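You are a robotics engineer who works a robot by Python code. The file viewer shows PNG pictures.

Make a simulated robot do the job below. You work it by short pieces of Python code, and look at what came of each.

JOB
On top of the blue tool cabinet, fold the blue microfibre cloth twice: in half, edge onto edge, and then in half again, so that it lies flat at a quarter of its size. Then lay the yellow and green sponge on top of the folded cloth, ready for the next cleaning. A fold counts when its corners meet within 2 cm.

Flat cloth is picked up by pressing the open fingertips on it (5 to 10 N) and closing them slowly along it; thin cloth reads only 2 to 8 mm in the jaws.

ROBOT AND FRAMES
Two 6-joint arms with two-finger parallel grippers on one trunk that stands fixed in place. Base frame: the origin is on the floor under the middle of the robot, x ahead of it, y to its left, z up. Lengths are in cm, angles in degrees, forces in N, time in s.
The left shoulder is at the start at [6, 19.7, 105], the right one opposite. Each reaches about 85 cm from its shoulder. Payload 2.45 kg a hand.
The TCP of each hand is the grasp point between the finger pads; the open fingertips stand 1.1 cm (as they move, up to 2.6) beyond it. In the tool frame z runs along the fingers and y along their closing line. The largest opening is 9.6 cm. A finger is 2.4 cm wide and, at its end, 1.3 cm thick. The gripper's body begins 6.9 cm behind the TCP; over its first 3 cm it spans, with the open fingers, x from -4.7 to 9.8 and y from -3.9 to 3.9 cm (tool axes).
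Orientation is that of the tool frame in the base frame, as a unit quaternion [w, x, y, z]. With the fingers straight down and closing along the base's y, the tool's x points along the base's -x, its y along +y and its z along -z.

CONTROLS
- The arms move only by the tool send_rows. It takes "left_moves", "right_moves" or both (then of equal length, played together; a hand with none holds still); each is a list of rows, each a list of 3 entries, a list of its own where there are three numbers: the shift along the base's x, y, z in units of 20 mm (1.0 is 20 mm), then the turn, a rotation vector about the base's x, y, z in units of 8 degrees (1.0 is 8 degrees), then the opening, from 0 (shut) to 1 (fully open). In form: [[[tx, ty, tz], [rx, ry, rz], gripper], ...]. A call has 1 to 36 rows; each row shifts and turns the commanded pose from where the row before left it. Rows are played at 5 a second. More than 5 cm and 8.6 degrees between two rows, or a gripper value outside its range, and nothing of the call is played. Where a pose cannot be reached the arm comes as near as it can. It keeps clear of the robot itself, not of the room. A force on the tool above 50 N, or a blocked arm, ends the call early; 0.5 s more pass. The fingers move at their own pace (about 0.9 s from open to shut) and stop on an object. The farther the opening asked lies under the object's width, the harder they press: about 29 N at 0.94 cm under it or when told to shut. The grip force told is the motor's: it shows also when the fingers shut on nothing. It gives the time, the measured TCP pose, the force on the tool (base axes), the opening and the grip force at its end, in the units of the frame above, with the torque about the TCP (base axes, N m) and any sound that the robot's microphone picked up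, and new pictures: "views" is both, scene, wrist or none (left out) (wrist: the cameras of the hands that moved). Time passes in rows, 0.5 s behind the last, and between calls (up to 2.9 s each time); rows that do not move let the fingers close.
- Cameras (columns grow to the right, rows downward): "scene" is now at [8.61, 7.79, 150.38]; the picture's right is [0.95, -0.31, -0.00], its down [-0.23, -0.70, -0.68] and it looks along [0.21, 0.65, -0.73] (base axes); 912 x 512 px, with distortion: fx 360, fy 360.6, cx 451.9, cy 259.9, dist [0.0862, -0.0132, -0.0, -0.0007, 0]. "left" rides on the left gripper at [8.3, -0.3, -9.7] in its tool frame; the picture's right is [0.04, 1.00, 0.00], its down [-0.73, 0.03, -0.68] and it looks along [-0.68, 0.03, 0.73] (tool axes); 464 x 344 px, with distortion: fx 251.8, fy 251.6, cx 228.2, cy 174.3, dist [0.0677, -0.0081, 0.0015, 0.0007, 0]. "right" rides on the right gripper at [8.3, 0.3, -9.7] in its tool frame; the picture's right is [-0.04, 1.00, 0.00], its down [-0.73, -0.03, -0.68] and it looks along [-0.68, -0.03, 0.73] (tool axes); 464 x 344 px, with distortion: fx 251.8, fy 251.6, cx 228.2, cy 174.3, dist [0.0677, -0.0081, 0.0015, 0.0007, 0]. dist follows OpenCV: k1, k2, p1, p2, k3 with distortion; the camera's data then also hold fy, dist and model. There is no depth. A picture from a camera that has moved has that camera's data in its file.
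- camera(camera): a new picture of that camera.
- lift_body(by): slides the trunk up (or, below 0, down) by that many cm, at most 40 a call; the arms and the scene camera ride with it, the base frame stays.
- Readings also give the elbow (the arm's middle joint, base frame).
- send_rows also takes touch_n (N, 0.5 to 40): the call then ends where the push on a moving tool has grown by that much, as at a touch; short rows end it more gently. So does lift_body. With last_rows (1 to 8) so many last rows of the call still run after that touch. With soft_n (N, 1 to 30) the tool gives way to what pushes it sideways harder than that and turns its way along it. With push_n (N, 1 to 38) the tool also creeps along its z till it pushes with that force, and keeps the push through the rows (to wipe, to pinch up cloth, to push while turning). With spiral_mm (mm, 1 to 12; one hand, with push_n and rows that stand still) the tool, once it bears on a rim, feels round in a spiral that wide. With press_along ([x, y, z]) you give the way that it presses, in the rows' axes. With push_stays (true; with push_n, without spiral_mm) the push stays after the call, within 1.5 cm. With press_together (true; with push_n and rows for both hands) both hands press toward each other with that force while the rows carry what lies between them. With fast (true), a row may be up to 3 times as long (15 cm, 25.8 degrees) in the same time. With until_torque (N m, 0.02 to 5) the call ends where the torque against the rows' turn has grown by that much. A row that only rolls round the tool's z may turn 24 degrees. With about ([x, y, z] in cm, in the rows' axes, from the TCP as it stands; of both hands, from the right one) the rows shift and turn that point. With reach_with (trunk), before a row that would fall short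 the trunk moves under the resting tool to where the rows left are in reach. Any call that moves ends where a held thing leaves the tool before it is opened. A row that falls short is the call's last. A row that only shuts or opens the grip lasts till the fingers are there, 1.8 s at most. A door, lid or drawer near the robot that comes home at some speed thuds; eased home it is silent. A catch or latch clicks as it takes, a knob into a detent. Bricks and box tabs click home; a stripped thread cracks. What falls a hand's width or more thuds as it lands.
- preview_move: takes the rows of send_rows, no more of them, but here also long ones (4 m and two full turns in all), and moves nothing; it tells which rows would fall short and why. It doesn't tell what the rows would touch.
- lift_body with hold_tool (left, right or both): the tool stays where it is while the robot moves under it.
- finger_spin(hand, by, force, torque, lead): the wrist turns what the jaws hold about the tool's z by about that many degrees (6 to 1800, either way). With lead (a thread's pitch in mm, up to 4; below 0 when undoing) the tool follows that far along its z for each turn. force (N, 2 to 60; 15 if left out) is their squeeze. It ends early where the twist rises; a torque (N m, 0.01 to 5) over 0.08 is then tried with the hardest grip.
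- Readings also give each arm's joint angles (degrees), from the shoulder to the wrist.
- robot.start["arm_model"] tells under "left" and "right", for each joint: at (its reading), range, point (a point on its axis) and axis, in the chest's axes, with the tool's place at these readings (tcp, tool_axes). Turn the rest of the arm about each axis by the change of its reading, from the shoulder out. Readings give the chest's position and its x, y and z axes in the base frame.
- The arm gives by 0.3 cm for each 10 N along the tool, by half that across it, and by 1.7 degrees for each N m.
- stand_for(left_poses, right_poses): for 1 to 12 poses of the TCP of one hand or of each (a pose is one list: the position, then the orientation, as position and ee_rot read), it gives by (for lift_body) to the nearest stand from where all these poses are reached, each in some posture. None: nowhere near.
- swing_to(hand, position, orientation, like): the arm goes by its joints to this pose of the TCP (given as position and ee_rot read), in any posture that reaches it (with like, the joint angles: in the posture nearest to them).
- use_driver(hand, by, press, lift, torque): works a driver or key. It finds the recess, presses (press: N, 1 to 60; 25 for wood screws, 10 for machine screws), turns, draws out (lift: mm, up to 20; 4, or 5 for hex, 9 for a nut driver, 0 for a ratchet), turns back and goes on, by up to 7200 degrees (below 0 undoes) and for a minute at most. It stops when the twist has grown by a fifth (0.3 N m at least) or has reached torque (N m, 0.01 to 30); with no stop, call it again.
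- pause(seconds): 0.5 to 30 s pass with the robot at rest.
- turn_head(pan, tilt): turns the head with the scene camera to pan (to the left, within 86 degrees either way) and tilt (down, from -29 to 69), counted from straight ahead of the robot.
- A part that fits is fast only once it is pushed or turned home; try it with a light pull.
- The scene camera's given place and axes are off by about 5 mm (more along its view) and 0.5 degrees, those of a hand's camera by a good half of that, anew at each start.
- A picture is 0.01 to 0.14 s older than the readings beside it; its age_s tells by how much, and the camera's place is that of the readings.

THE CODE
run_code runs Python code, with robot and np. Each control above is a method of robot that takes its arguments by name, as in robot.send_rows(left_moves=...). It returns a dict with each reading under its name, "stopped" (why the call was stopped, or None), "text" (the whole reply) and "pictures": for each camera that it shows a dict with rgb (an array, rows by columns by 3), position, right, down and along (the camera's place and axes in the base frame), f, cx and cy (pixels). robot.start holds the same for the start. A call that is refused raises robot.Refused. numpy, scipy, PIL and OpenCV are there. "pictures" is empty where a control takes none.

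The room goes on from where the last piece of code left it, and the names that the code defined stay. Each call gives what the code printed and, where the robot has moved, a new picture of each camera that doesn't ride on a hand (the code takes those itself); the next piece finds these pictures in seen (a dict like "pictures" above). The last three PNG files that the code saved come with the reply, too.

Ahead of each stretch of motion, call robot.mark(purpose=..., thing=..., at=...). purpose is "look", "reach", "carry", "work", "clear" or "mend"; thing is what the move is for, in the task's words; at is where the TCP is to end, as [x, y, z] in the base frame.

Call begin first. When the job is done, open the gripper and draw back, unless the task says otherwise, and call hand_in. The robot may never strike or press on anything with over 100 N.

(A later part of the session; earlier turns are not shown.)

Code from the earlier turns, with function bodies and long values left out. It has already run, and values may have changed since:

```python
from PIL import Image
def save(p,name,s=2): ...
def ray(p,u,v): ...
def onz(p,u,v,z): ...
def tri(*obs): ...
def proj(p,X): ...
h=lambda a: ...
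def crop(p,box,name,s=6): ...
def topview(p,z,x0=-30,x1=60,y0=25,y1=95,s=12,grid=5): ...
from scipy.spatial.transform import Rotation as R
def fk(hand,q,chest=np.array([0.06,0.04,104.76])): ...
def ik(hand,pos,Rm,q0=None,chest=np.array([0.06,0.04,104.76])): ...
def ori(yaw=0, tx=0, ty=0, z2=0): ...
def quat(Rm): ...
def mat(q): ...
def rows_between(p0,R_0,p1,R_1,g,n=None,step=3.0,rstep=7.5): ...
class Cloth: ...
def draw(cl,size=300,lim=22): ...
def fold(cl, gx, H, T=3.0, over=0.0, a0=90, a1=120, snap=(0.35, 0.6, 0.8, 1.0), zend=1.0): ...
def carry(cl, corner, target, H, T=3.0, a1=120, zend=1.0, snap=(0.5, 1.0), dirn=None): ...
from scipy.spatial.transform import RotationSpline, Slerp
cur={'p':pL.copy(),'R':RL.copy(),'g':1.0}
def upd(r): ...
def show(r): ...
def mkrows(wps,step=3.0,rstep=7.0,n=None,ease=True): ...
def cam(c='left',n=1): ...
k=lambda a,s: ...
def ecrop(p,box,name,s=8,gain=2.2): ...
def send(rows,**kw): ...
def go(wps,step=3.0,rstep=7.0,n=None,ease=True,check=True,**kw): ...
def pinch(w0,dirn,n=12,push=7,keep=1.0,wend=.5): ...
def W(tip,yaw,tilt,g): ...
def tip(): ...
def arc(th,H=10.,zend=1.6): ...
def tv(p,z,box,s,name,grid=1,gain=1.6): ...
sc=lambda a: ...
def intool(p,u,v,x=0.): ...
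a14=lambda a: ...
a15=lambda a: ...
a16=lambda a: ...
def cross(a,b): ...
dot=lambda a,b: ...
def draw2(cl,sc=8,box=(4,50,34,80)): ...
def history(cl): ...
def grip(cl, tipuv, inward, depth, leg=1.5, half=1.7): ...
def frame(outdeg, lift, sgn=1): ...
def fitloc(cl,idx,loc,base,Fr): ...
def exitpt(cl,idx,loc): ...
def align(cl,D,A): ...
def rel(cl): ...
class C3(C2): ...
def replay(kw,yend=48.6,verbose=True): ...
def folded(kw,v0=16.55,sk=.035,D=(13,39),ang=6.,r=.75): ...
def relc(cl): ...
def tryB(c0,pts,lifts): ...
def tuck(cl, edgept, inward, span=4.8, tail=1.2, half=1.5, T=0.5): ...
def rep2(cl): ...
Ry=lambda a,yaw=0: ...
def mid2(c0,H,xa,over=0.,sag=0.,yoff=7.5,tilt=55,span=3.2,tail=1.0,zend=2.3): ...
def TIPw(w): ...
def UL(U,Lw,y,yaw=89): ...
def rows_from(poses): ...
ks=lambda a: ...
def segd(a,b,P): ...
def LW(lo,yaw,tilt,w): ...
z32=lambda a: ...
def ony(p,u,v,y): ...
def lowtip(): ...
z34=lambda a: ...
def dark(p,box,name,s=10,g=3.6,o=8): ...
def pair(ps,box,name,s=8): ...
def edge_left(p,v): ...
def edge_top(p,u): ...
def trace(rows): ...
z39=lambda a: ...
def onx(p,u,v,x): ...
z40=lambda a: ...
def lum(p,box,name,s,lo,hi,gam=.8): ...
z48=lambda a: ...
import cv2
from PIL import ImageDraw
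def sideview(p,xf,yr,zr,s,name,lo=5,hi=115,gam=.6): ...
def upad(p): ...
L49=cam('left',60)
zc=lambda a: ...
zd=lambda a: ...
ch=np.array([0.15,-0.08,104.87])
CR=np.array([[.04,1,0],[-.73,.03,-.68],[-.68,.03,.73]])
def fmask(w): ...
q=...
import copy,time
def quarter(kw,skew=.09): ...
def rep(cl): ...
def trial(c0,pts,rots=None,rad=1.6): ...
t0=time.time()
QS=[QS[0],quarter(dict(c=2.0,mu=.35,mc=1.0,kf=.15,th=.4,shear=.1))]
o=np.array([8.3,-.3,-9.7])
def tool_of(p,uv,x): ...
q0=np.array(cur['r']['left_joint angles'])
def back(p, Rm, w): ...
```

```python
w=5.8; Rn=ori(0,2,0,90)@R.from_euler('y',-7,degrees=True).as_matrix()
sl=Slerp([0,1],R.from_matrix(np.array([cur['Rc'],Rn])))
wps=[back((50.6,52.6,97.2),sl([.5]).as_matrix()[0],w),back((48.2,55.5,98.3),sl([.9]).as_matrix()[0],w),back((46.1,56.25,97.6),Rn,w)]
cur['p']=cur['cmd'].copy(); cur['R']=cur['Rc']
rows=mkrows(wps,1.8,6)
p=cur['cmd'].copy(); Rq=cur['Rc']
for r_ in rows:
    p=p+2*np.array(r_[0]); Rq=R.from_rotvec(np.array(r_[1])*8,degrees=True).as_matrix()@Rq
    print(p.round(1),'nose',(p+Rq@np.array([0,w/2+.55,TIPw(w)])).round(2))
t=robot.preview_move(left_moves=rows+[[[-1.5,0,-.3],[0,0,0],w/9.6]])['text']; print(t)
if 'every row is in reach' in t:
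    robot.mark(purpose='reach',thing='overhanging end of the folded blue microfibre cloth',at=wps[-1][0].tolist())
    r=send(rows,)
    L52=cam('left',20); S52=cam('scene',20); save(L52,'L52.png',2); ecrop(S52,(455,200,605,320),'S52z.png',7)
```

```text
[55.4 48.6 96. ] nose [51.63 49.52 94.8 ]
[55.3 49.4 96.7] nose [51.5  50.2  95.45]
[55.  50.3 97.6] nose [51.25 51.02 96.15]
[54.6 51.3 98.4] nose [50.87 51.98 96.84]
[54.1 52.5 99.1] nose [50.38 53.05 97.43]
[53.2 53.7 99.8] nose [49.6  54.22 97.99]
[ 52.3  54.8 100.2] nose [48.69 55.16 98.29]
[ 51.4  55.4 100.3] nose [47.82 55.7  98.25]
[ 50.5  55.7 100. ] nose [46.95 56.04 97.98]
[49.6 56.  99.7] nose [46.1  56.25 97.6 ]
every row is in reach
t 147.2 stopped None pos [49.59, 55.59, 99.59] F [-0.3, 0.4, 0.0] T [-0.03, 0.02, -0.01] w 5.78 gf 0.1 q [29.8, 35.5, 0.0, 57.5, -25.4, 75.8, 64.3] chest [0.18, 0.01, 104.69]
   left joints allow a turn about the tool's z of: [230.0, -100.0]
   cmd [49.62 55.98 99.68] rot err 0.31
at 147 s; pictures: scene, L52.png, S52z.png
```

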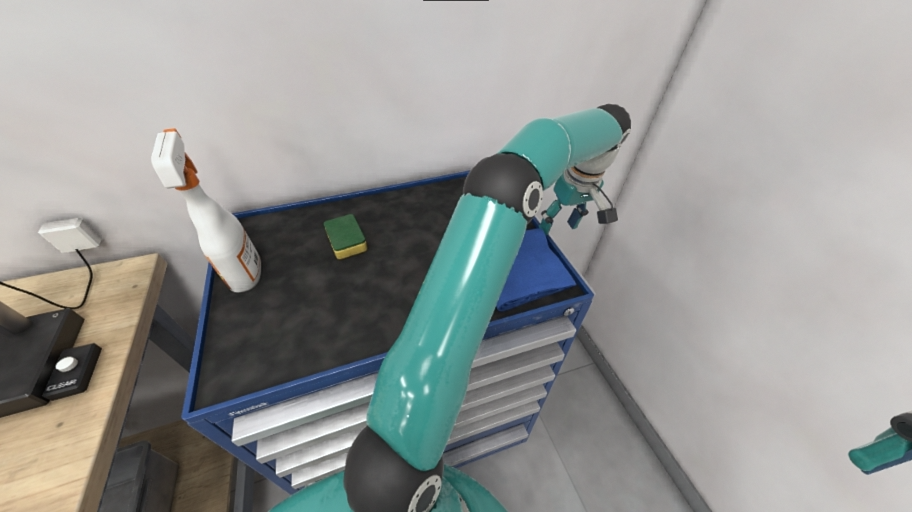

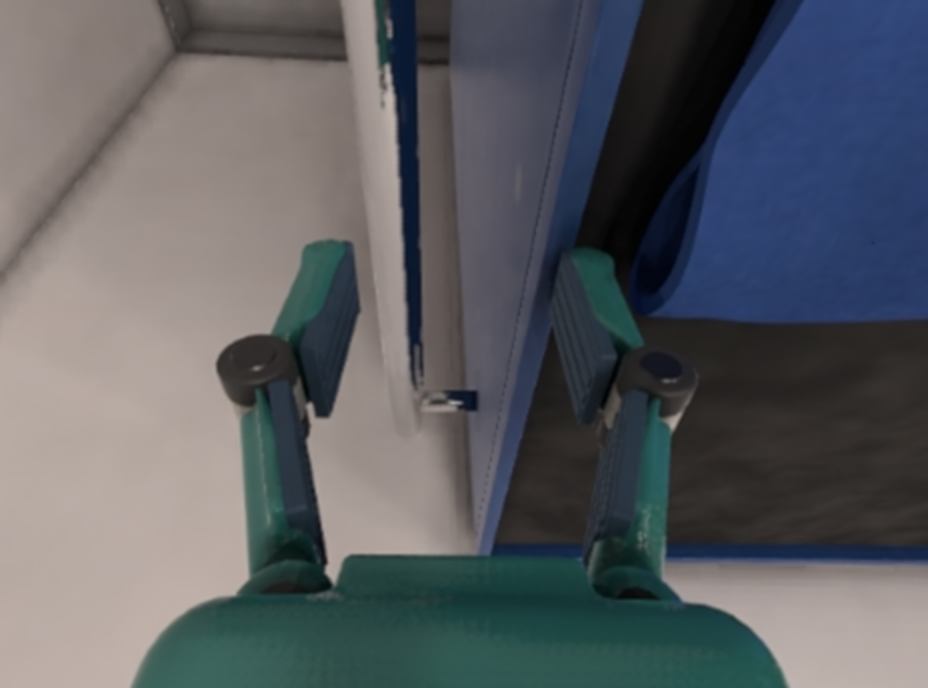

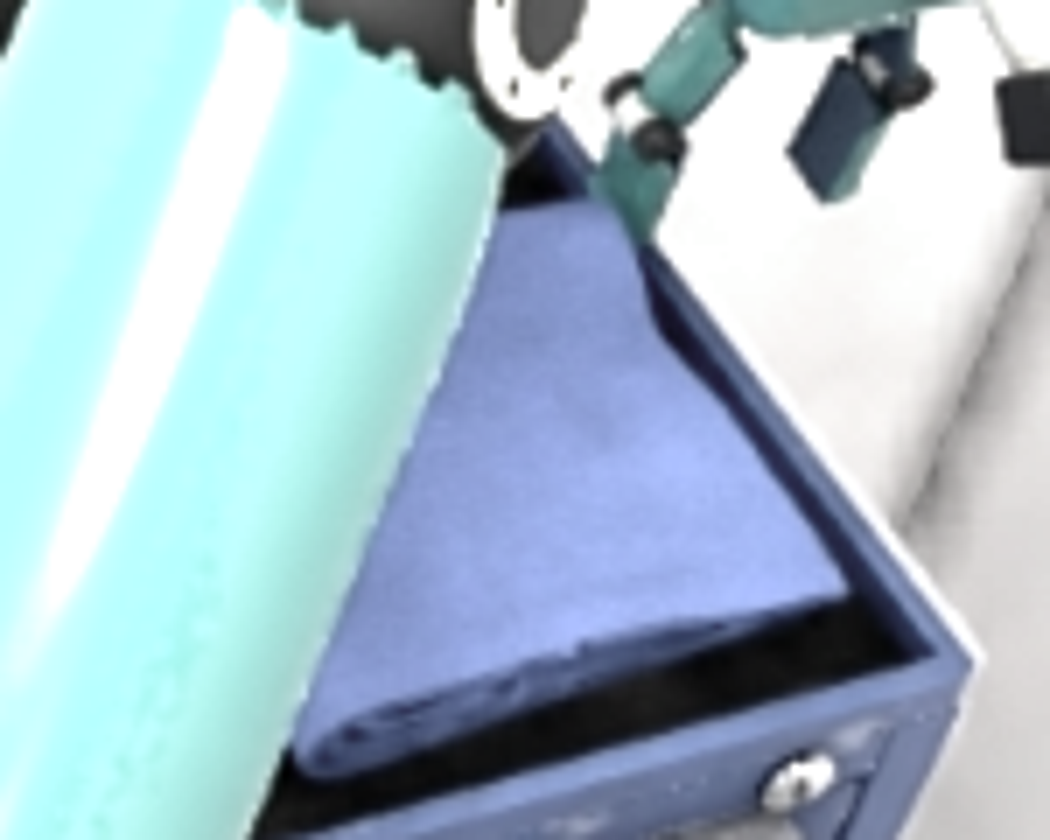

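```python
print('apex',[onx(L52,*k(uv,2),44.35) for uv in [(640,305),(655,312),(632,270)]],'lip',onz(L52,*k((590,200),2),96.88))
ap=onx(L52,*k((642,305),2),44.35); r=cur['r']; nose=np.array(r['left_position'])+mat(r['left_ee_rot'])@np.array([0,w/2+.55,TIPw(w)]); print('nose',nose)
dy=float(np.clip(ap[1]-.5-nose[1],-.5,.5)); print(dy)
d=[(-.35,dy*.5,-.15),(-.35,dy*.5,-.2),(-.35,0,-.17),(-.35,0,0),(-.35,0,0),(-.35,0,.03),(-.35,0,.05),(-.3,0,.05),(-.2,0,.03)]
robot.mark(purpose='work',thing='folded blue microfibre cloth: nudge the far corner flush',at=(cur['cmd']+np.sum(d,0)).tolist())
r=send([[(np.array(x)/2).tolist(),[0,0,0],w/9.6] for x in d],touch_n=6)
L53=cam('left',20); S53=cam('scene',20); save(L53,'L53.png',2); pair([S52,S53],(470,215,600,320),'S53c.png',5)
```

```text
apex [array([44.35, 56.58, 98.04]), array([44.35, 56.02, 98.86]), array([44.35, 56.33, 96.82])] lip [46.21 53.93 96.88]
nose [46.07 55.87 97.51]
0.11480640473760673
t 149.4 stopped None pos [46.54, 55.86, 99.51] F [-0.5, -0.1, -0.2] T [0.0, -0.01, 0.0] w 5.78 gf 0.1 q [31.7, 30.1, 0.0, 67.0, -25.6, 71.3, 64.4] chest [0.17, -0.0, 104.69]
   left joints allow a turn about the tool's z of: [230.0, -100.0]
   cmd [46.67 56.09 99.32] rot err 0.31
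at 149 s; pictures: scene, L53.png, S53c.png
```

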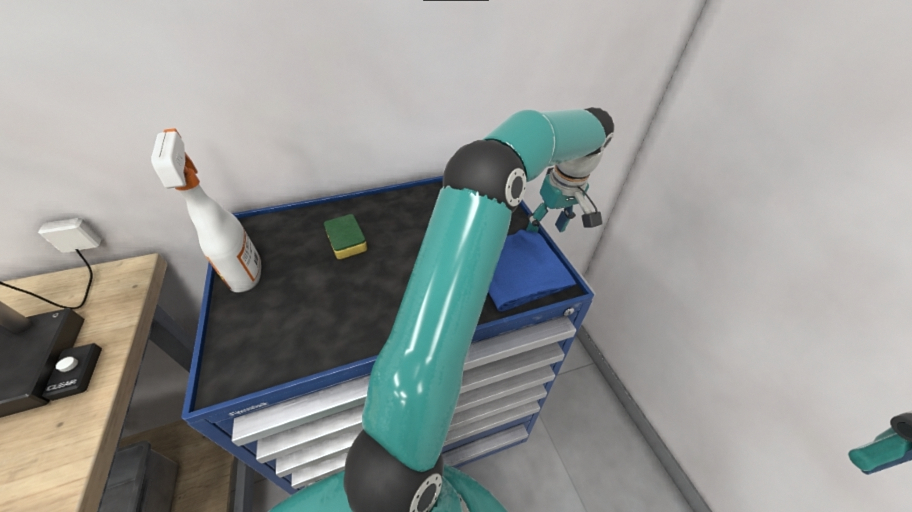

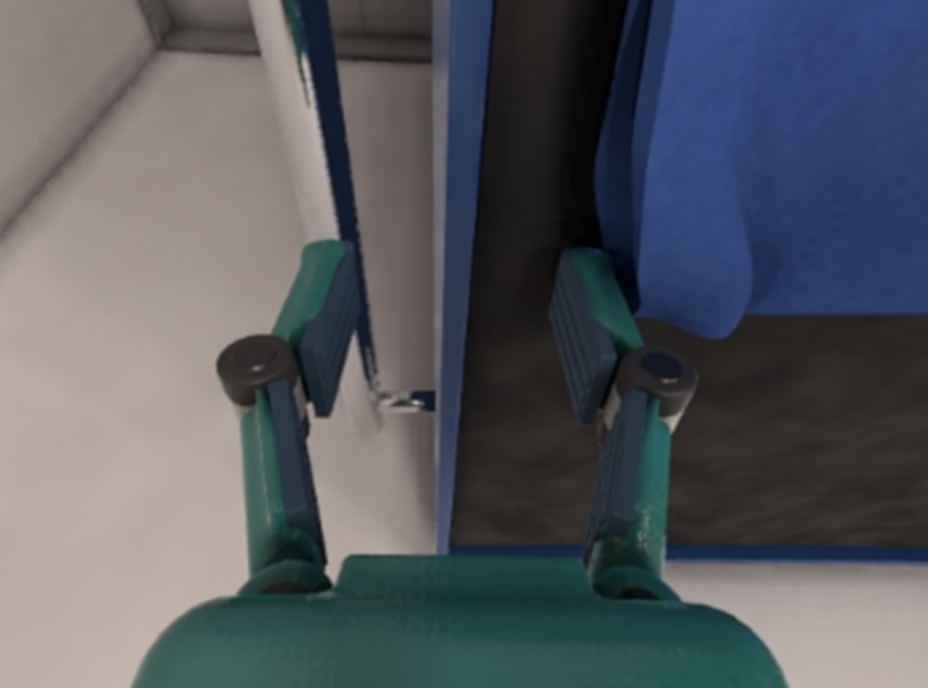

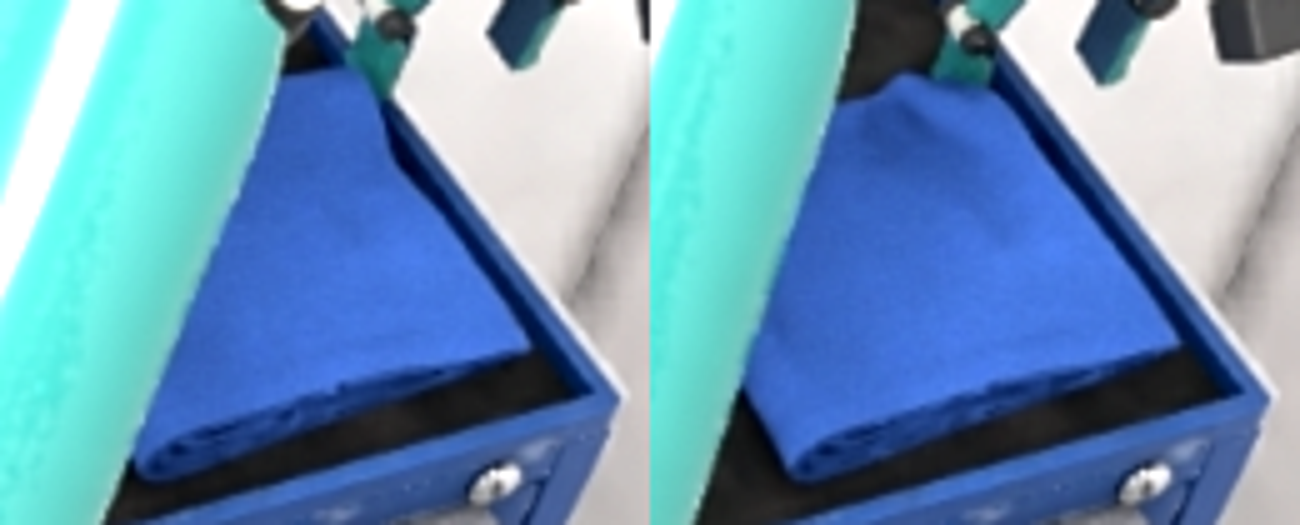

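```python
d=[(.25,0,0),(.4,0,0),(.5,0,.05),(.55,0,.15),(.55,0,.25),(.45,0,.3),(.3,0,.25)]
robot.mark(purpose='clear',thing='folded blue microfibre cloth',at=(cur['cmd']+np.sum(d,0)).tolist())
r=send([[(np.array(x)/2).tolist(),[0,0,0],w/9.6] for x in d])
L54=cam('left',20); S54=cam('scene',20); save(L54,'L54.png',2); pair([S52,S54],(470,215,600,320),'S54c.png',5)
tv(L52,98,(34,48,48,60),45,'a.png',gain=2); tv(L54,98,(34,48,48,60),45,'b.png',gain=2)
Image.fromarray(np.concatenate([np.array(Image.open(n)) for n in('a.png','b.png')],1)).save('ab.png')
```

```text
t 151.0 stopped None pos [49.66, 55.74, 100.37] F [1.0, 0.4, 0.0] T [-0.01, 0.03, -0.01] w 5.78 gf 0.1 q [29.6, 35.6, 0.0, 55.8, -25.3, 77.4, 63.8] chest [0.2, 0.01, 104.69]
   left joints allow a turn about the tool's z of: [230.0, -100.0]
   cmd [ 49.67  56.09 100.32] rot err 0.34
at 151 s; pictures: scene, a.png, b.png, ab.png
```

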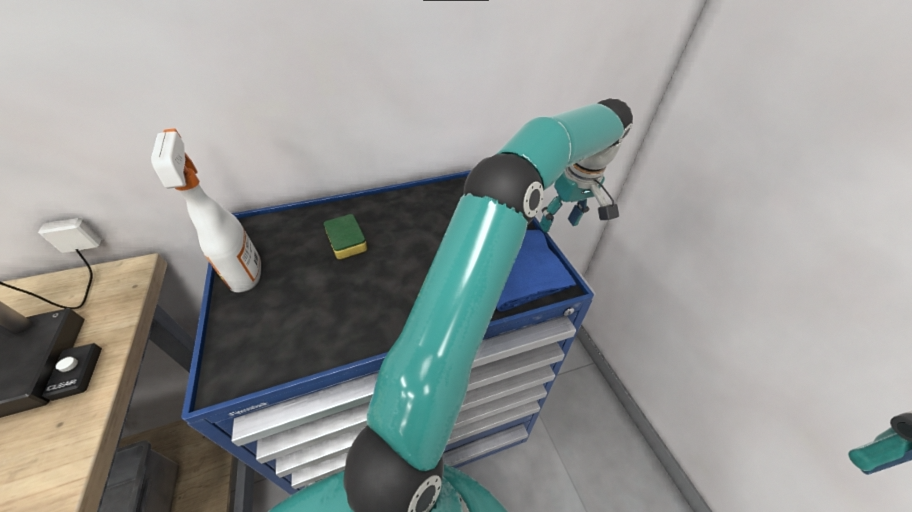

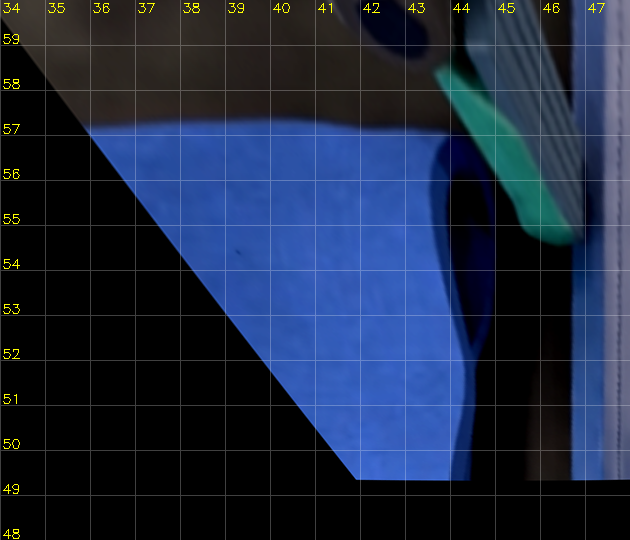

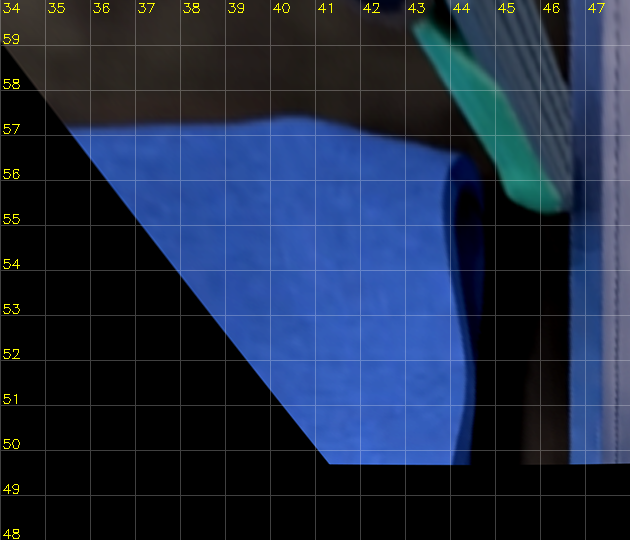

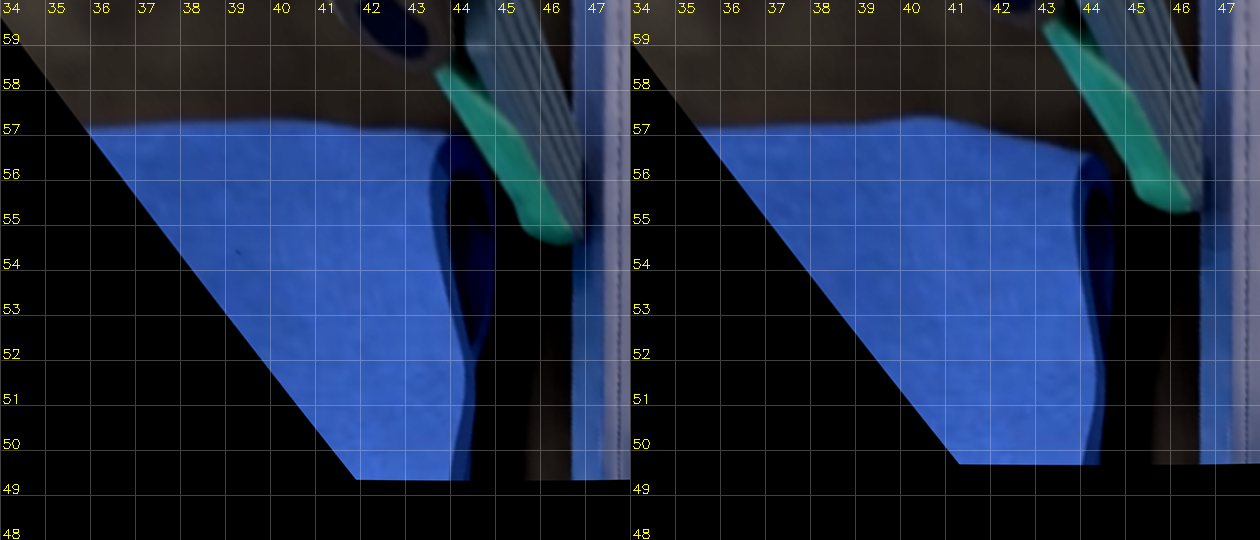

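```python
def trial2(c0,u0,pts,rad=1.6):
    cl=copy.deepcopy(c0)
    idx=np.where((abs(cl.uv[:,0]-u0)<1.3)&(abs(cl.uv[:,1]-16.25)<rad))[0]; b=cl.x[idx].mean(0); loc=cl.x[idx]-b
    P=[b]+[b+np.array(p,float) for p in pts]
    cl.path(idx,loc,P,[Ry(0)]*len(P),speed=6); mid=rep(cl); cl.run(.5); return cl,mid,b
t0=time.time()
QS=[quarter(dict(c=1.45,mu=.38,mc=1.2,kf=.15,th=.4,shear=.03),.13),quarter(dict(c=1.6,mu=.38,mc=1.5,kf=.2,th=.4,shear=.01),.13)]
for c in QS:
    print('start',rep(c))
    cl,mid=trial(c,[(-1.8,0,0)],rad=.8); print('push\n   held',mid,'\n   free',rep(cl))
    for u0,pts in [(9.6,[(-.3,0,.8),(-1.7,0,.8),(-1.7,0,0)]),(6.6,[(-.3,0,1),(-1.7,0,1),(-1.7,0,0)]),(6.6,[(-.3,0,2.5),(-2,0,2.5),(-1.7,0,0)])]:
        cl,mid,b=trial2(c,u0,pts); print('grip at',b.round(1),pts,'\n   held',mid,'\n   free',rep(cl))
print(time.time()-t0)
```

```text
start Q-Q' [ 1.98 -0.61  0.39] tips-A B[ 0.8 -0.1] C[ 0.8 -0.4] D[ 0.1 -0.5] A[44.2 40.9] zmax 2.4
push
   held Q-Q' [ 0.33 -0.71  0.39] tips-A B[0.8 0.2] C[ 0.9 -0.1] D[ 0.2 -0.3] A[44.2 40.9] zmax 2.4 
   free Q-Q' [ 1.59 -0.45  0.48] tips-A B[0.9 0.1] C[ 0.9 -0.2] D[ 0.2 -0.3] A[44.2 40.9] zmax 2.4
grip at [36.8 56.3  0.8] [(-0.3, 0, 0.8), (-1.7, 0, 0.8), (-1.7, 0, 0)] 
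   held Q-Q' [ 0.7  -0.29  0.66] tips-A B[0.9 0.2] C[ 0.9 -0.1] D[ 0.2 -0.1] A[44.2 40.9] zmax 2.4 
   free Q-Q' [ 1.04 -0.26  0.54] tips-A B[0.8 0.2] C[ 0.9 -0.1] D[ 0.1 -0.1] A[44.2 40.9] zmax 2.4
grip at [39.8 56.1  0.8] [(-0.3, 0, 1), (-1.7, 0, 1), (-1.7, 0, 0)] 
   held Q-Q' [ 0.82 -0.27  0.64] tips-A B[0.9 0.2] C[ 1.  -0.1] D[ 0.2 -0.1] A[44.2 41. ] zmax 2.4 
   free Q-Q' [ 1.15 -0.28  0.51] tips-A B[0.9 0.2] C[ 1.  -0.1] D[ 0.2 -0. ] A[44.2 41. ] zmax 2.4
grip at [39.8 56.1  0.8] [(-0.3, 0, 2.5), (-2, 0, 2.5), (-1.7, 0, 0)] 
   held Q-Q' [ 0.61 -0.04  0.69] tips-A B[0.9 0.2] C[1.  0.1] D[0.3 0.2] A[44.2 40.9] zmax 2.4 
   free Q-Q' [ 0.82 -0.08  0.44] tips-A B[0.9 0.2] C[1.  0.1] D[0.2 0.2] A[44.2 40.9] zmax 2.4
start Q-Q' [ 2.17 -0.5   0.21] tips-A B[ 0.7 -0.1] C[ 0.6 -0.2] D[-0.1 -0.2] A[44.2 41. ] zmax 1.9
push
   held Q-Q' [ 0.57 -0.61  0.21] tips-A B[0.7 0.2] C[0.7 0.1] D[ 0. -0.] A[44.2 41. ] zmax 1.9 
   free Q-Q' [ 1.77 -0.37  0.19] tips-A B[0.8 0. ] C[ 0.8 -0.1] D[ 0.1 -0.1] A[44.2 41. ] zmax 1.9
grip at [37.1 56.3  0.7] [(-0.3, 0, 0.8), (-1.7, 0, 0.8), (-1.7, 0, 0)] 
   held Q-Q' [ 0.93 -0.36  0.47] tips-A B[0.8 0. ] C[ 0.8 -0.1] D[ 0.  -0.1] A[44.2 41. ] zmax 2.0 
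   free Q-Q' [ 1.32 -0.27  0.28] tips-A B[0.8 0. ] C[ 0.8 -0.1] D[ 0.1 -0. ] A[44.2 41. ] zmax 2.0
grip at [40.1 56.2  0.8] [(-0.3, 0, 1), (-1.7, 0, 1), (-1.7, 0, 0)] 
   held Q-Q' [ 1.12 -0.34  0.5 ] tips-A B[0.8 0.1] C[ 0.8 -0.1] D[ 0.1 -0. ] A[44.2 41. ] zmax 2.0 
   free Q-Q' [ 1.47 -0.24  0.23] tips-A B[0.7 0.1] C[ 0.8 -0.1] D[0.1 0. ] A[44.2 41. ] zmax 2.0
grip at [40.1 56.2  0.8] [(-0.3, 0, 2.5), (-2, 0, 2.5), (-1.7, 0, 0)] 
   held Q-Q' [ 0.82 -0.16  0.51] tips-A B[0.7 0.1] C[0.9 0.1] D[0.2 0.2] A[44.2 41. ] zmax 1.9 
   free Q-Q' [ 1.25 -0.12  0.22] tips-A B[0.7 0.1] C[0.9 0.1] D[0.2 0.2] A[44.2 41. ] zmax 1.9
41.33530902862549
at 151 s; pictures: none, as the robot has not moved
```

```python
def LW2(lo,yaw,tilt,w):
    Rm=ori(0,tilt,0,yaw); m=np.array(lo,float)-w/2*Rm[:,1]; return (m-TIPw(w)*Rm[:,2],Rm,w/9.6)
q0=np.array(cur['r']['left_joint angles'])
for yaw in (0,5):
  for tilt in (-25,-32,-38,-45):
    print(yaw,tilt,[(ik('left',*LW2(p,yaw,tilt,3.2)[:2],q0,ch)[0].round(0).tolist(),round(ik('left',*LW2(p,yaw,tilt,3.2)[:2],q0,ch)[1],2)) for p in [(34.5,60,98.5),(34.5,56.3,97.6)]])
```

```text
0 -25 [([55.0, 34.0, 0.0, 50.0, 3.0, 100.0, -55.0], np.float64(0.0)), ([53.0, 27.0, 0.0, 66.0, 3.0, 91.0, -53.0], np.float64(0.0))]
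0 -32 [([57.0, 42.0, 0.0, 35.0, 7.0, 113.0, -55.0], np.float64(0.0)), ([55.0, 33.0, 0.0, 57.0, 7.0, 100.0, -54.0], np.float64(0.0))]
0 -38 [([59.0, 44.0, 0.0, 34.0, 11.0, 115.0, -55.0], np.float64(1.16)), ([57.0, 38.0, 0.0, 49.0, 10.0, 108.0, -55.0], np.float64(0.0))]
0 -45 [([60.0, 44.0, 0.0, 36.0, 15.0, 115.0, -55.0], np.float64(2.82)), ([58.0, 42.0, 0.0, 42.0, 14.0, 115.0, -54.0], np.float64(0.6))]
5 -25 [([56.0, 33.0, 0.0, 52.0, 5.0, 98.0, -51.0], np.float64(0.0)), ([54.0, 26.0, 0.0, 67.0, 5.0, 89.0, -49.0], np.float64(0.0))]
5 -32 [([58.0, 40.0, 0.0, 40.0, 9.0, 109.0, -51.0], np.float64(0.0)), ([56.0, 31.0, 0.0, 60.0, 9.0, 98.0, -51.0], np.float64(0.0))]
5 -38 [([60.0, 44.0, 0.0, 33.0, 13.0, 115.0, -51.0], np.float64(0.63)), ([58.0, 36.0, 0.0, 52.0, 12.0, 105.0, -51.0], np.float64(0.0))]
5 -45 [([62.0, 44.0, 0.0, 36.0, 17.0, 115.0, -51.0], np.float64(2.18)), ([60.0, 42.0, 0.0, 42.0, 17.0, 115.0, -51.0], np.float64(0.0))]
at 151 s; pictures: none, as the robot has not moved
```

```python
cur['cmd']=np.array([49.67,55.9,100.35])
end=LW2((34.5,59.4,98.4),3,-31,3.2)
sl=Slerp([0,1],R.from_matrix(np.array([cur['Rc'],end[1]])))
wps=[mid(.15,(48.0,56.5,101.3),5.4),mid(.5,(42.3,58.0,102.2),4.4),mid(.85,(36.3,58.6,101.3),3.4),end]
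cur['p']=cur['cmd'].copy(); cur['R']=cur['Rc']
rows=mkrows(wps,2.6,7.8); trace(rows)
t=robot.preview_move(left_moves=rows)['text']; print(t)
p=cur['cmd'].copy(); Rq=cur['Rc']; q=q0; Qs=[]
for r_ in rows:
    p=p+2*np.array(r_[0]); Rq=R.from_rotvec(np.array(r_[1])*8,degrees=True).as_matrix()@Rq; q,e=ik('left',p,Rq,q,ch); Qs.append((round(q[3]),round(q[5])))
print(Qs)
```

```text
Traceback (most recent call last):
  File "code116", line 4, in <module>
    wps=[mid(.15,(48.0,56.5,101.3),5.4),mid(.5,(42.3,58.0,102.2),4.4),mid(.85,(36.3,58.6,101.3),3.4),end]
         ~~~^^^^^^^^^^^^^^^^^^^^^^^^^^^
TypeError: 'str' object is not callable
at 151 s; pictures: none, as the robot has not moved
```

```python
def via(f,tp,w): Rm=sl([f]).as_matrix()[0]; return (np.array(tp)-TIPw(w)*Rm[:,2],Rm,w/9.6)
wps=[via(.15,(48.0,56.5,101.3),5.4),via(.5,(42.3,58.0,102.2),4.4),via(.85,(36.3,58.6,101.3),3.4),end]
cur['p']=cur['cmd'].copy(); cur['R']=cur['Rc']
rows=mkrows(wps,2.6,7.8); trace(rows)
t=robot.preview_move(left_moves=rows)['text']; print(t)
p=cur['cmd'].copy(); Rq=cur['Rc']; q=np.array(cur['r']['left_joint angles']); Qs=[]
for r_ in rows:
    p=p+2*np.array(r_[0]); Rq=R.from_rotvec(np.array(r_[1])*8,degrees=True).as_matrix()@Rq; q,e=ik('left',p,Rq,q,ch); Qs.append((round(q[3]),round(q[5])))
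print(Qs)
```

```text
[ 49.2  56.  101.6] 5.7 low [51.9 54.9 99.2] 4.1
[ 48.7  56.2 102.7] 5.6 low [ 45.8  55.5 100.4] 4.4
[ 48.   56.4 103.5] 5.4 low [ 45.2  55.9 101.1] 4.9
[ 47.2  56.7 103.8] 5.3 low [ 44.4  56.3 101.4] 5.5
[ 46.1  57.1 104.1] 5.1 low [ 43.5  56.9 101.6] 6.2
[ 44.8  57.5 104.4] 4.9 low [ 43.5  59.6 101.7] 6.8
[ 43.4  58.  104.5] 4.6 low [ 42.5  60.  101.7] 7.3
[ 42.   58.5 104.6] 4.4 low [ 40.6  61.2 101.6] 7.6
[ 40.6  58.8 104.5] 4.2 low [ 39.6  61.5 101.4] 7.6
[ 39.1  59.2 104.3] 3.9 low [ 38.7  61.7 101.1] 7.3
[ 37.9  59.5 104.1] 3.7 low [ 37.8  61.8 100.8] 6.8
[ 36.8  59.6 103.8] 3.5 low [ 37.1  61.8 100.5] 6.2
[ 36.   59.7 103.5] 3.4 low [ 36.6  61.6 100.2] 5.5
[ 35.4  59.6 103. ] 3.3 low [36.2 61.4 99.6] 4.9
[ 34.9  59.5 102.2] 3.3 low [35.9 61.1 98.8] 4.4
[ 34.5  59.3 101.4] 3.2 low [35.6 60.7 98. ] 4.1
every row is in reach
[(55, 78), (55, 79), (55, 79), (56, 79), (57, 79), (57, 80), (56, 82), (55, 85), (54, 88), (52, 92), (50, 96), (47, 99), (46, 102), (44, 104), (44, 106), (44, 106)]
at 151 s; pictures: scene
```

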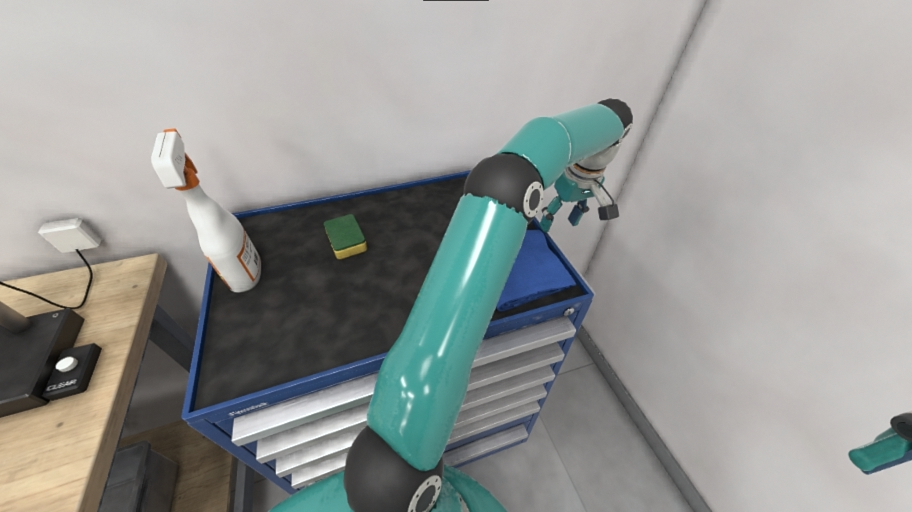

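```python
robot.mark(purpose='reach',thing='far edge of the folded blue microfibre cloth',at=end[0].tolist())
r=send(rows)
L55=cam('left',60); S55=cam('scene',20); save(L55,'L55.png',2); lum(L55,(150,0,330,290),'L55c.png',4,3,125,.6)
print(L55['position'])
```

```text
t 154.6 stopped None pos [34.42, 59.15, 101.27] F [0.7, 0.0, 0.1] T [-0.01, 0.02, 0.0] w 3.19 gf 0.2 q [56.9, 37.3, 0.0, 44.4, 8.0, 106.7, -52.8] chest [0.17, 0.02, 104.69]
   left joints allow a turn about the tool's z of: [120.0, -220.0]
   cmd [ 34.5   59.34 101.4 ] rot err 0.63
[ 25.94  63.82 109.73]
at 155 s; pictures: scene, L55.png, L55c.png
```

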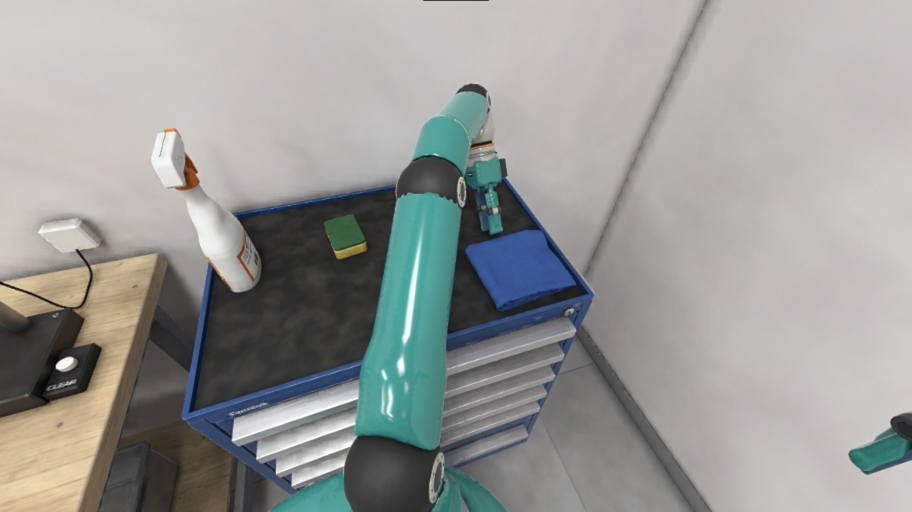

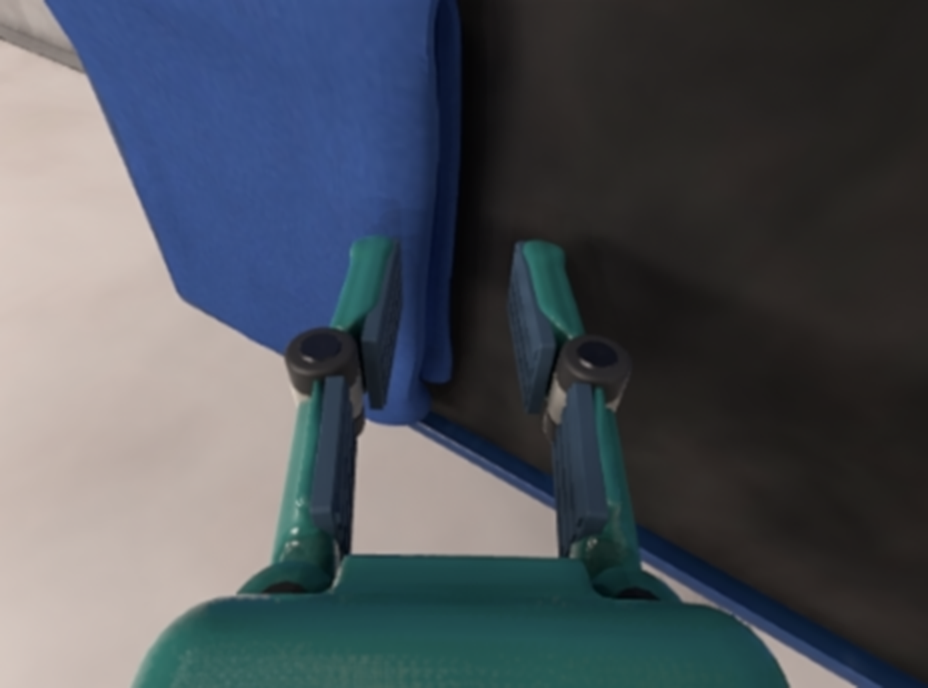

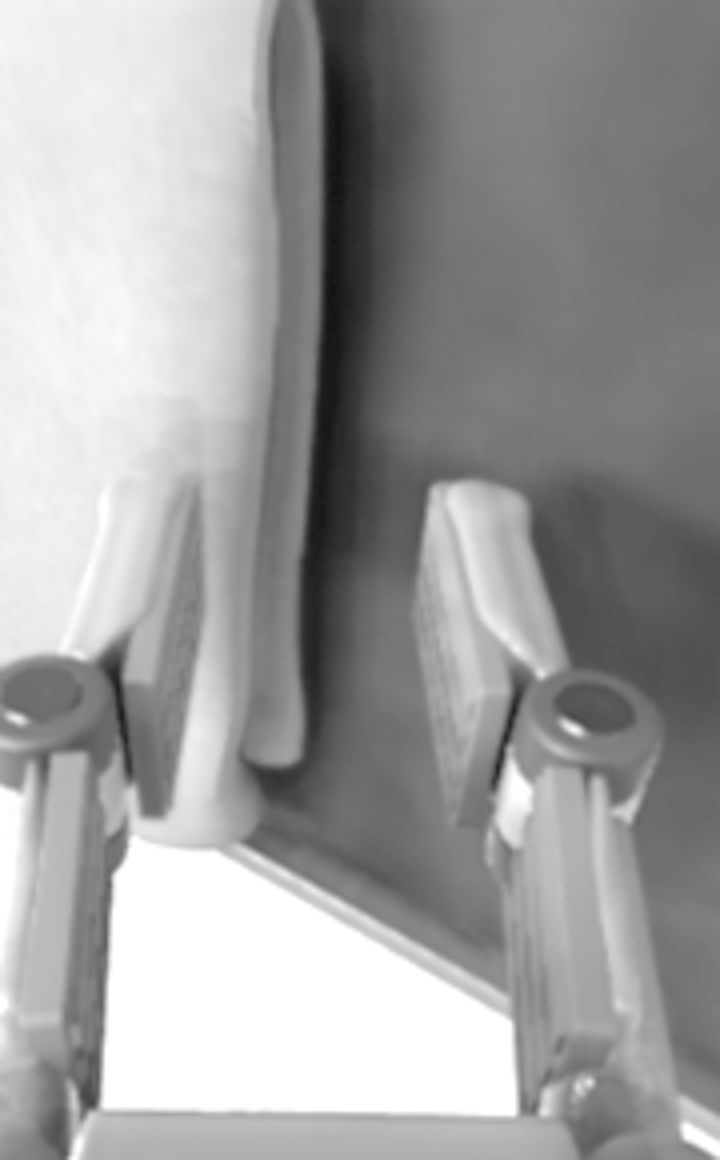

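```python
z55=lambda a:(150+(a[0]+.5)/4-.5,(a[1]+.5)/4-.5)
print("Q' outer",[onz(L55,*z55((298,758)),z) for z in (96.4,96.7,97.0)],'top',[onz(L55,*z55((270,767)),z) for z in (97.0,97.3,97.6)])
print('Q outer',[onz(L55,*z55((258,818)),z) for z in (96.8,97.2,97.6)],'mid',[onz(L55,*z55((235,838)),z) for z in (97.4,97.8,98.2)],'top',[onz(L55,*z55((180,848)),z) for z in (98.4,98.8)])
print('lip',onz(L55,*k((520,478),2),96.88),onz(L55,*k((800,635),2),96.88))
def sideviewy(p,y0,xr,zr,s,name,lo=3,hi=125,gam=.6):
    xs=np.arange(xr[0],xr[1],1/s); zs=np.arange(zr[1],zr[0],-1/s); X,Z=np.meshgrid(xs,zs)
    uv=proj(p,np.stack([X,y0+0*X,Z],-1).reshape(-1,3)).reshape(*X.shape,2).astype('f4')
    a=p['rgb'].astype('f4'); b=cv2.remap(a[...,2]*.6+a[...,1]*.4,uv[...,0],uv[...,1],cv2.INTER_CUBIC)
    im=Image.fromarray((np.clip((b-lo)/(hi-lo),0,1)**gam*255).astype('u1')).convert('RGB'); dr=ImageDraw.Draw(im)
    for x in range(int(np.ceil(xr[0])),int(xr[1])+1): dr.line([((x-xr[0])*s,0),((x-xr[0])*s,10)],fill='red'); dr.text(((x-xr[0])*s+2,10),str(x),fill='red')
    for z in range(int(np.ceil(zr[0])),int(zr[1])+1): dr.line([(0,(zr[1]-z)*s),(14,(zr[1]-z)*s)],fill='red'); dr.text((16,(zr[1]-z)*s-5),str(z),fill='red')
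    im.save(name)
sideviewy(L55,56.3,(27,47),(94.5,101.5),62,'sv55.png')
S55c=dict(S55); S55c['position']=np.array(S55['position'])+np.array([1.2,0,0]); tv(S55c,98.5,(25,48,38,60),40,'ts55.png')
```

```text
Q' outer [array([42.57, 56.8 , 96.4 ]), array([42.2 , 56.96, 96.7 ]), array([41.82, 57.11, 97.  ])] top [array([42.55, 56.45, 97.  ]), array([42.16, 56.62, 97.3 ]), array([41.77, 56.79, 97.6 ])]
Q outer [array([44.78, 56.11, 96.8 ]), array([44.2 , 56.35, 97.2 ]), array([43.62, 56.59, 97.6 ])] mid [array([45.09, 55.87, 97.4 ]), array([44.47, 56.13, 97.8 ]), array([43.85, 56.39, 98.2 ])] top [array([45.03, 55.02, 98.4 ]), array([44.36, 55.33, 98.8 ])]
lip [46.   61.22 96.88] [45.79 72.55 96.88]
at 155 s; pictures: sv55.png, ts55.png
```

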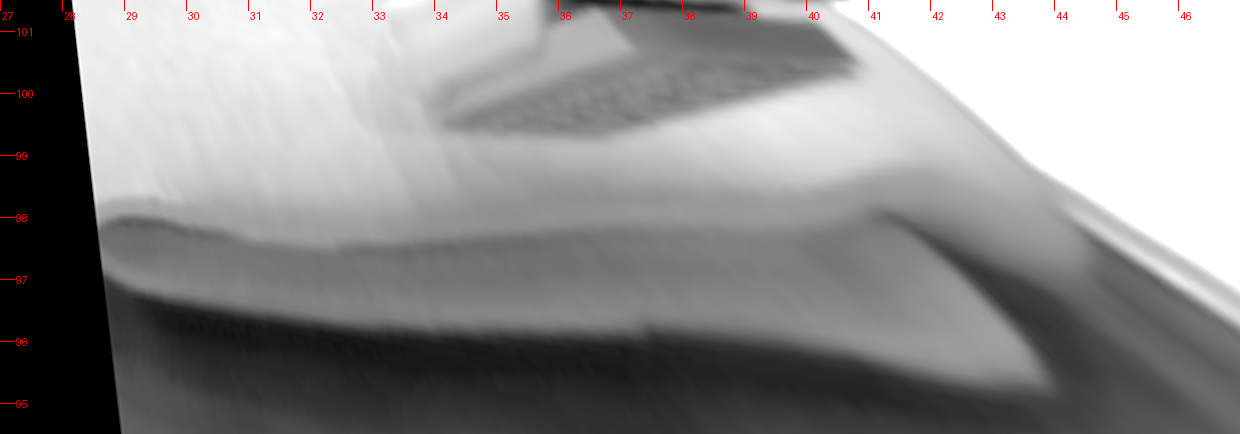

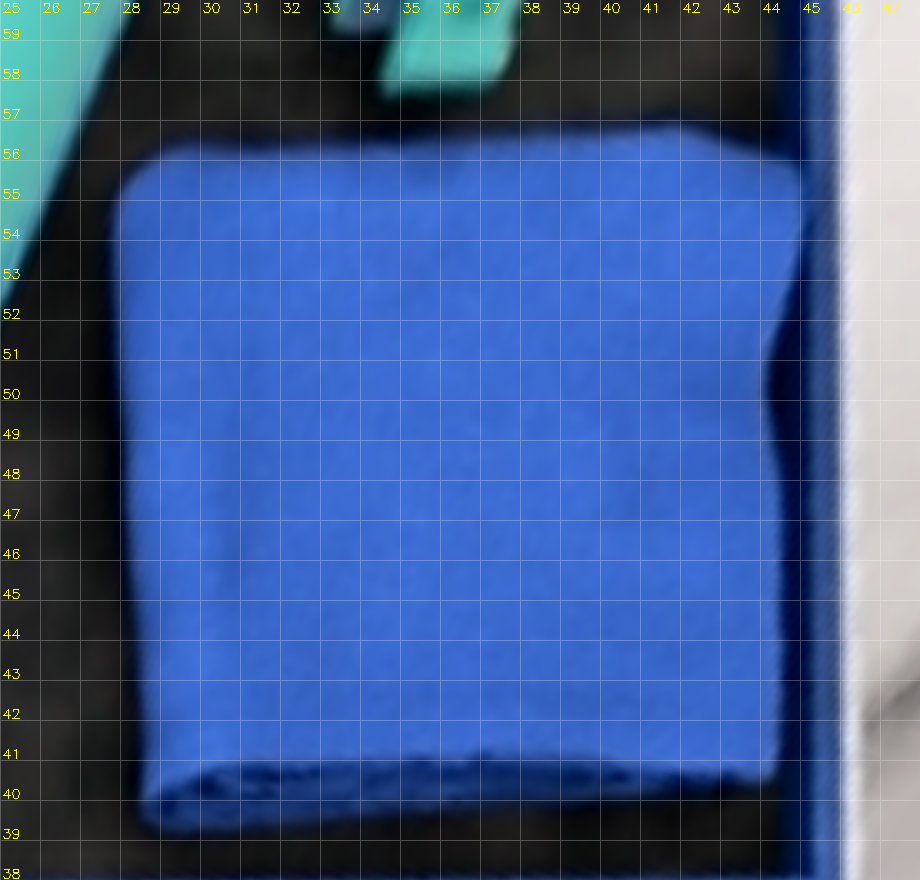

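```python
off=np.array([.08,.17,.1]); w=3.2
seq=[((34.5,58.8,98.2),-33),((34.5,58.0,97.9),-35.5),((34.5,57.3,97.7),-38),((34.5,56.7,97.58),-39.5),((34.5,56.25,97.52),-40),((34.5,55.9,97.42),-40),((34.5,55.6,97.28),-40)]
poses=[LW2(np.array(p)+off,3,t,w) for p,t in seq]; rows=rows_from(poses)
t=robot.preview_move(left_moves=rows)['text']; print(t, np.round(rows[0][0],2))
if 'every row is in reach' in t:
    robot.mark(purpose='reach',thing='far edge of the folded blue microfibre cloth',at=poses[-1][0].tolist())
    r=send(rows,touch_n=3)
    Rm=mat(r['left_ee_rot']); print('low tip',np.array(r['left_position'])+TIPw(w)*Rm[:,2]+w/2*Rm[:,1])
    L56=cam('left',30); S56=cam('scene',12); lum(L56,(150,0,330,290),'L56c.png',4,3,125,.6); pair([S55,S56],(460,205,590,320),'S56c.png',5)
```

```text
every row is in reach [ 0.04 -0.16 -0.05]
t 156.5 stopped None pos [34.55, 56.09, 100.34] F [-0.8, 0.9, 0.0] T [0.04, 0.02, 0.0] w 3.19 gf 0.0 q [57.3, 36.9, 0.0, 50.9, 12.9, 107.7, -52.6] chest [0.16, -0.01, 104.69]
   left joints allow a turn about the tool's z of: [120.0, -220.0]
   cmd [ 34.56  56.18 100.36] rot err 0.23
low tip [34.57 55.68 97.37]
at 156 s; pictures: scene, L56c.png, S56c.png
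```

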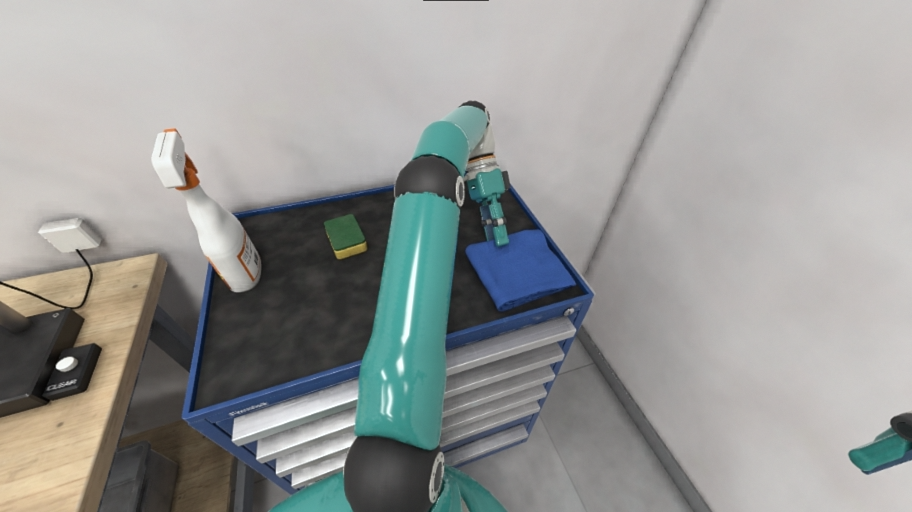

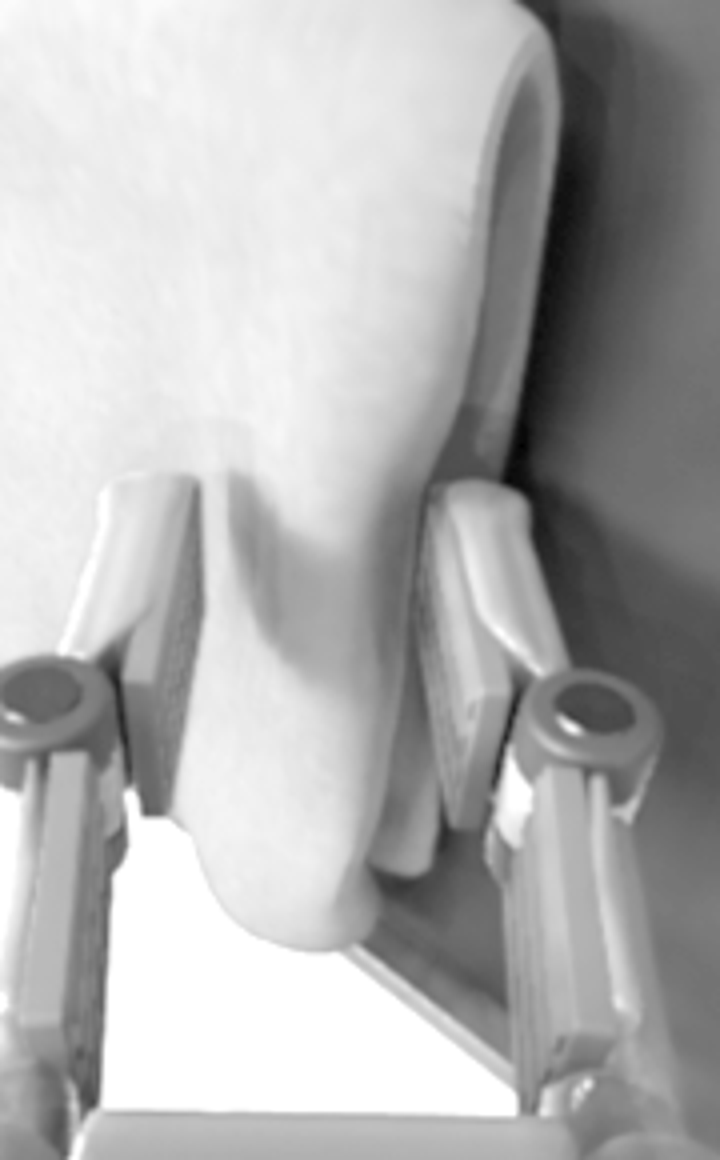

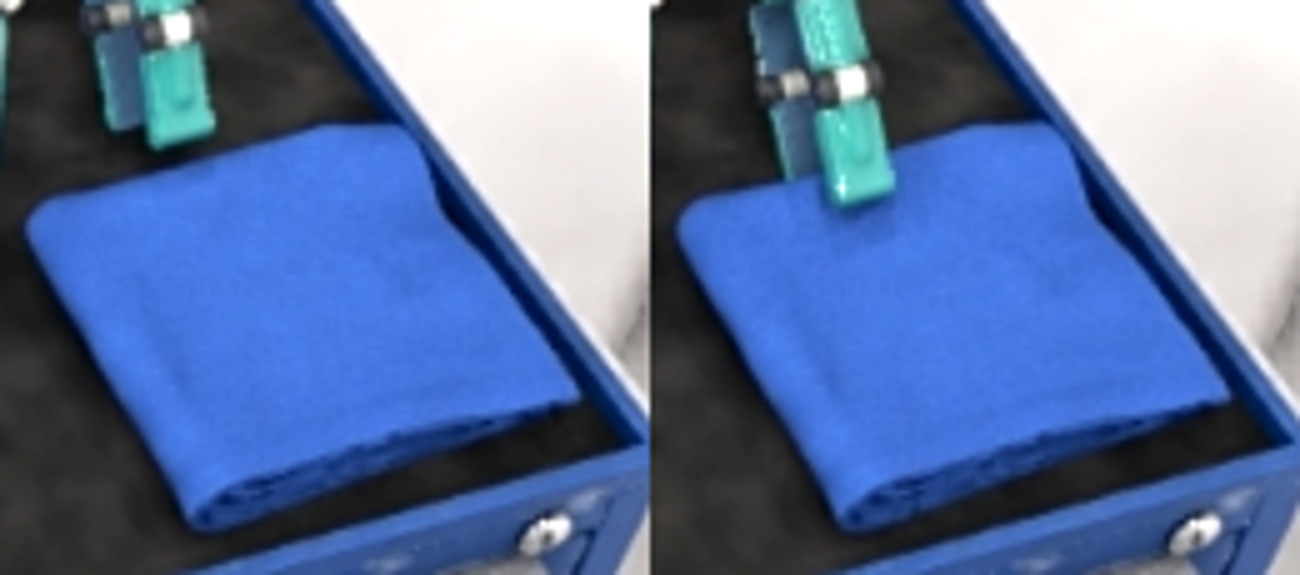

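```python
yt=cur['Rc'][:,1]; n=7; rows=[]; wend=.25
for i in range(n):
    rows.append([((yt*1.25+np.array([0,0,.1]))/n/2).tolist(),[0,0,0],(3.2+(wend-3.2)*(i+1)/n)/9.6])
rows+=[[[0,0,0],[0,0,0],wend/9.6]]
robot.mark(purpose='reach',thing='far edge of the folded blue microfibre cloth',at=(cur['cmd']+yt*1.25).tolist())
r=send(rows)
L57=cam('left',30); S57=cam('scene',12); lum(L57,(150,0,330,290),'L57c.png',4,3,125,.6); pair([S56,S57],(460,205,590,320),'S57c.png',5)
```

```text
t 158.7 stopped None pos [34.37, 57.12, 99.72] F [0.4, -0.4, 0.5] T [-0.05, 0.0, 0.01] w 0.53 gf 10.5 q [58.0, 39.8, 0.0, 46.4, 12.8, 109.7, -52.8] chest [0.17, -0.0, 104.69]
   left joints allow a turn about the tool's z of: [120.0, -220.0]
   cmd [34.51 57.13 99.65] rot err 0.25
at 159 s; pictures: scene, L57c.png, S57c.png
```

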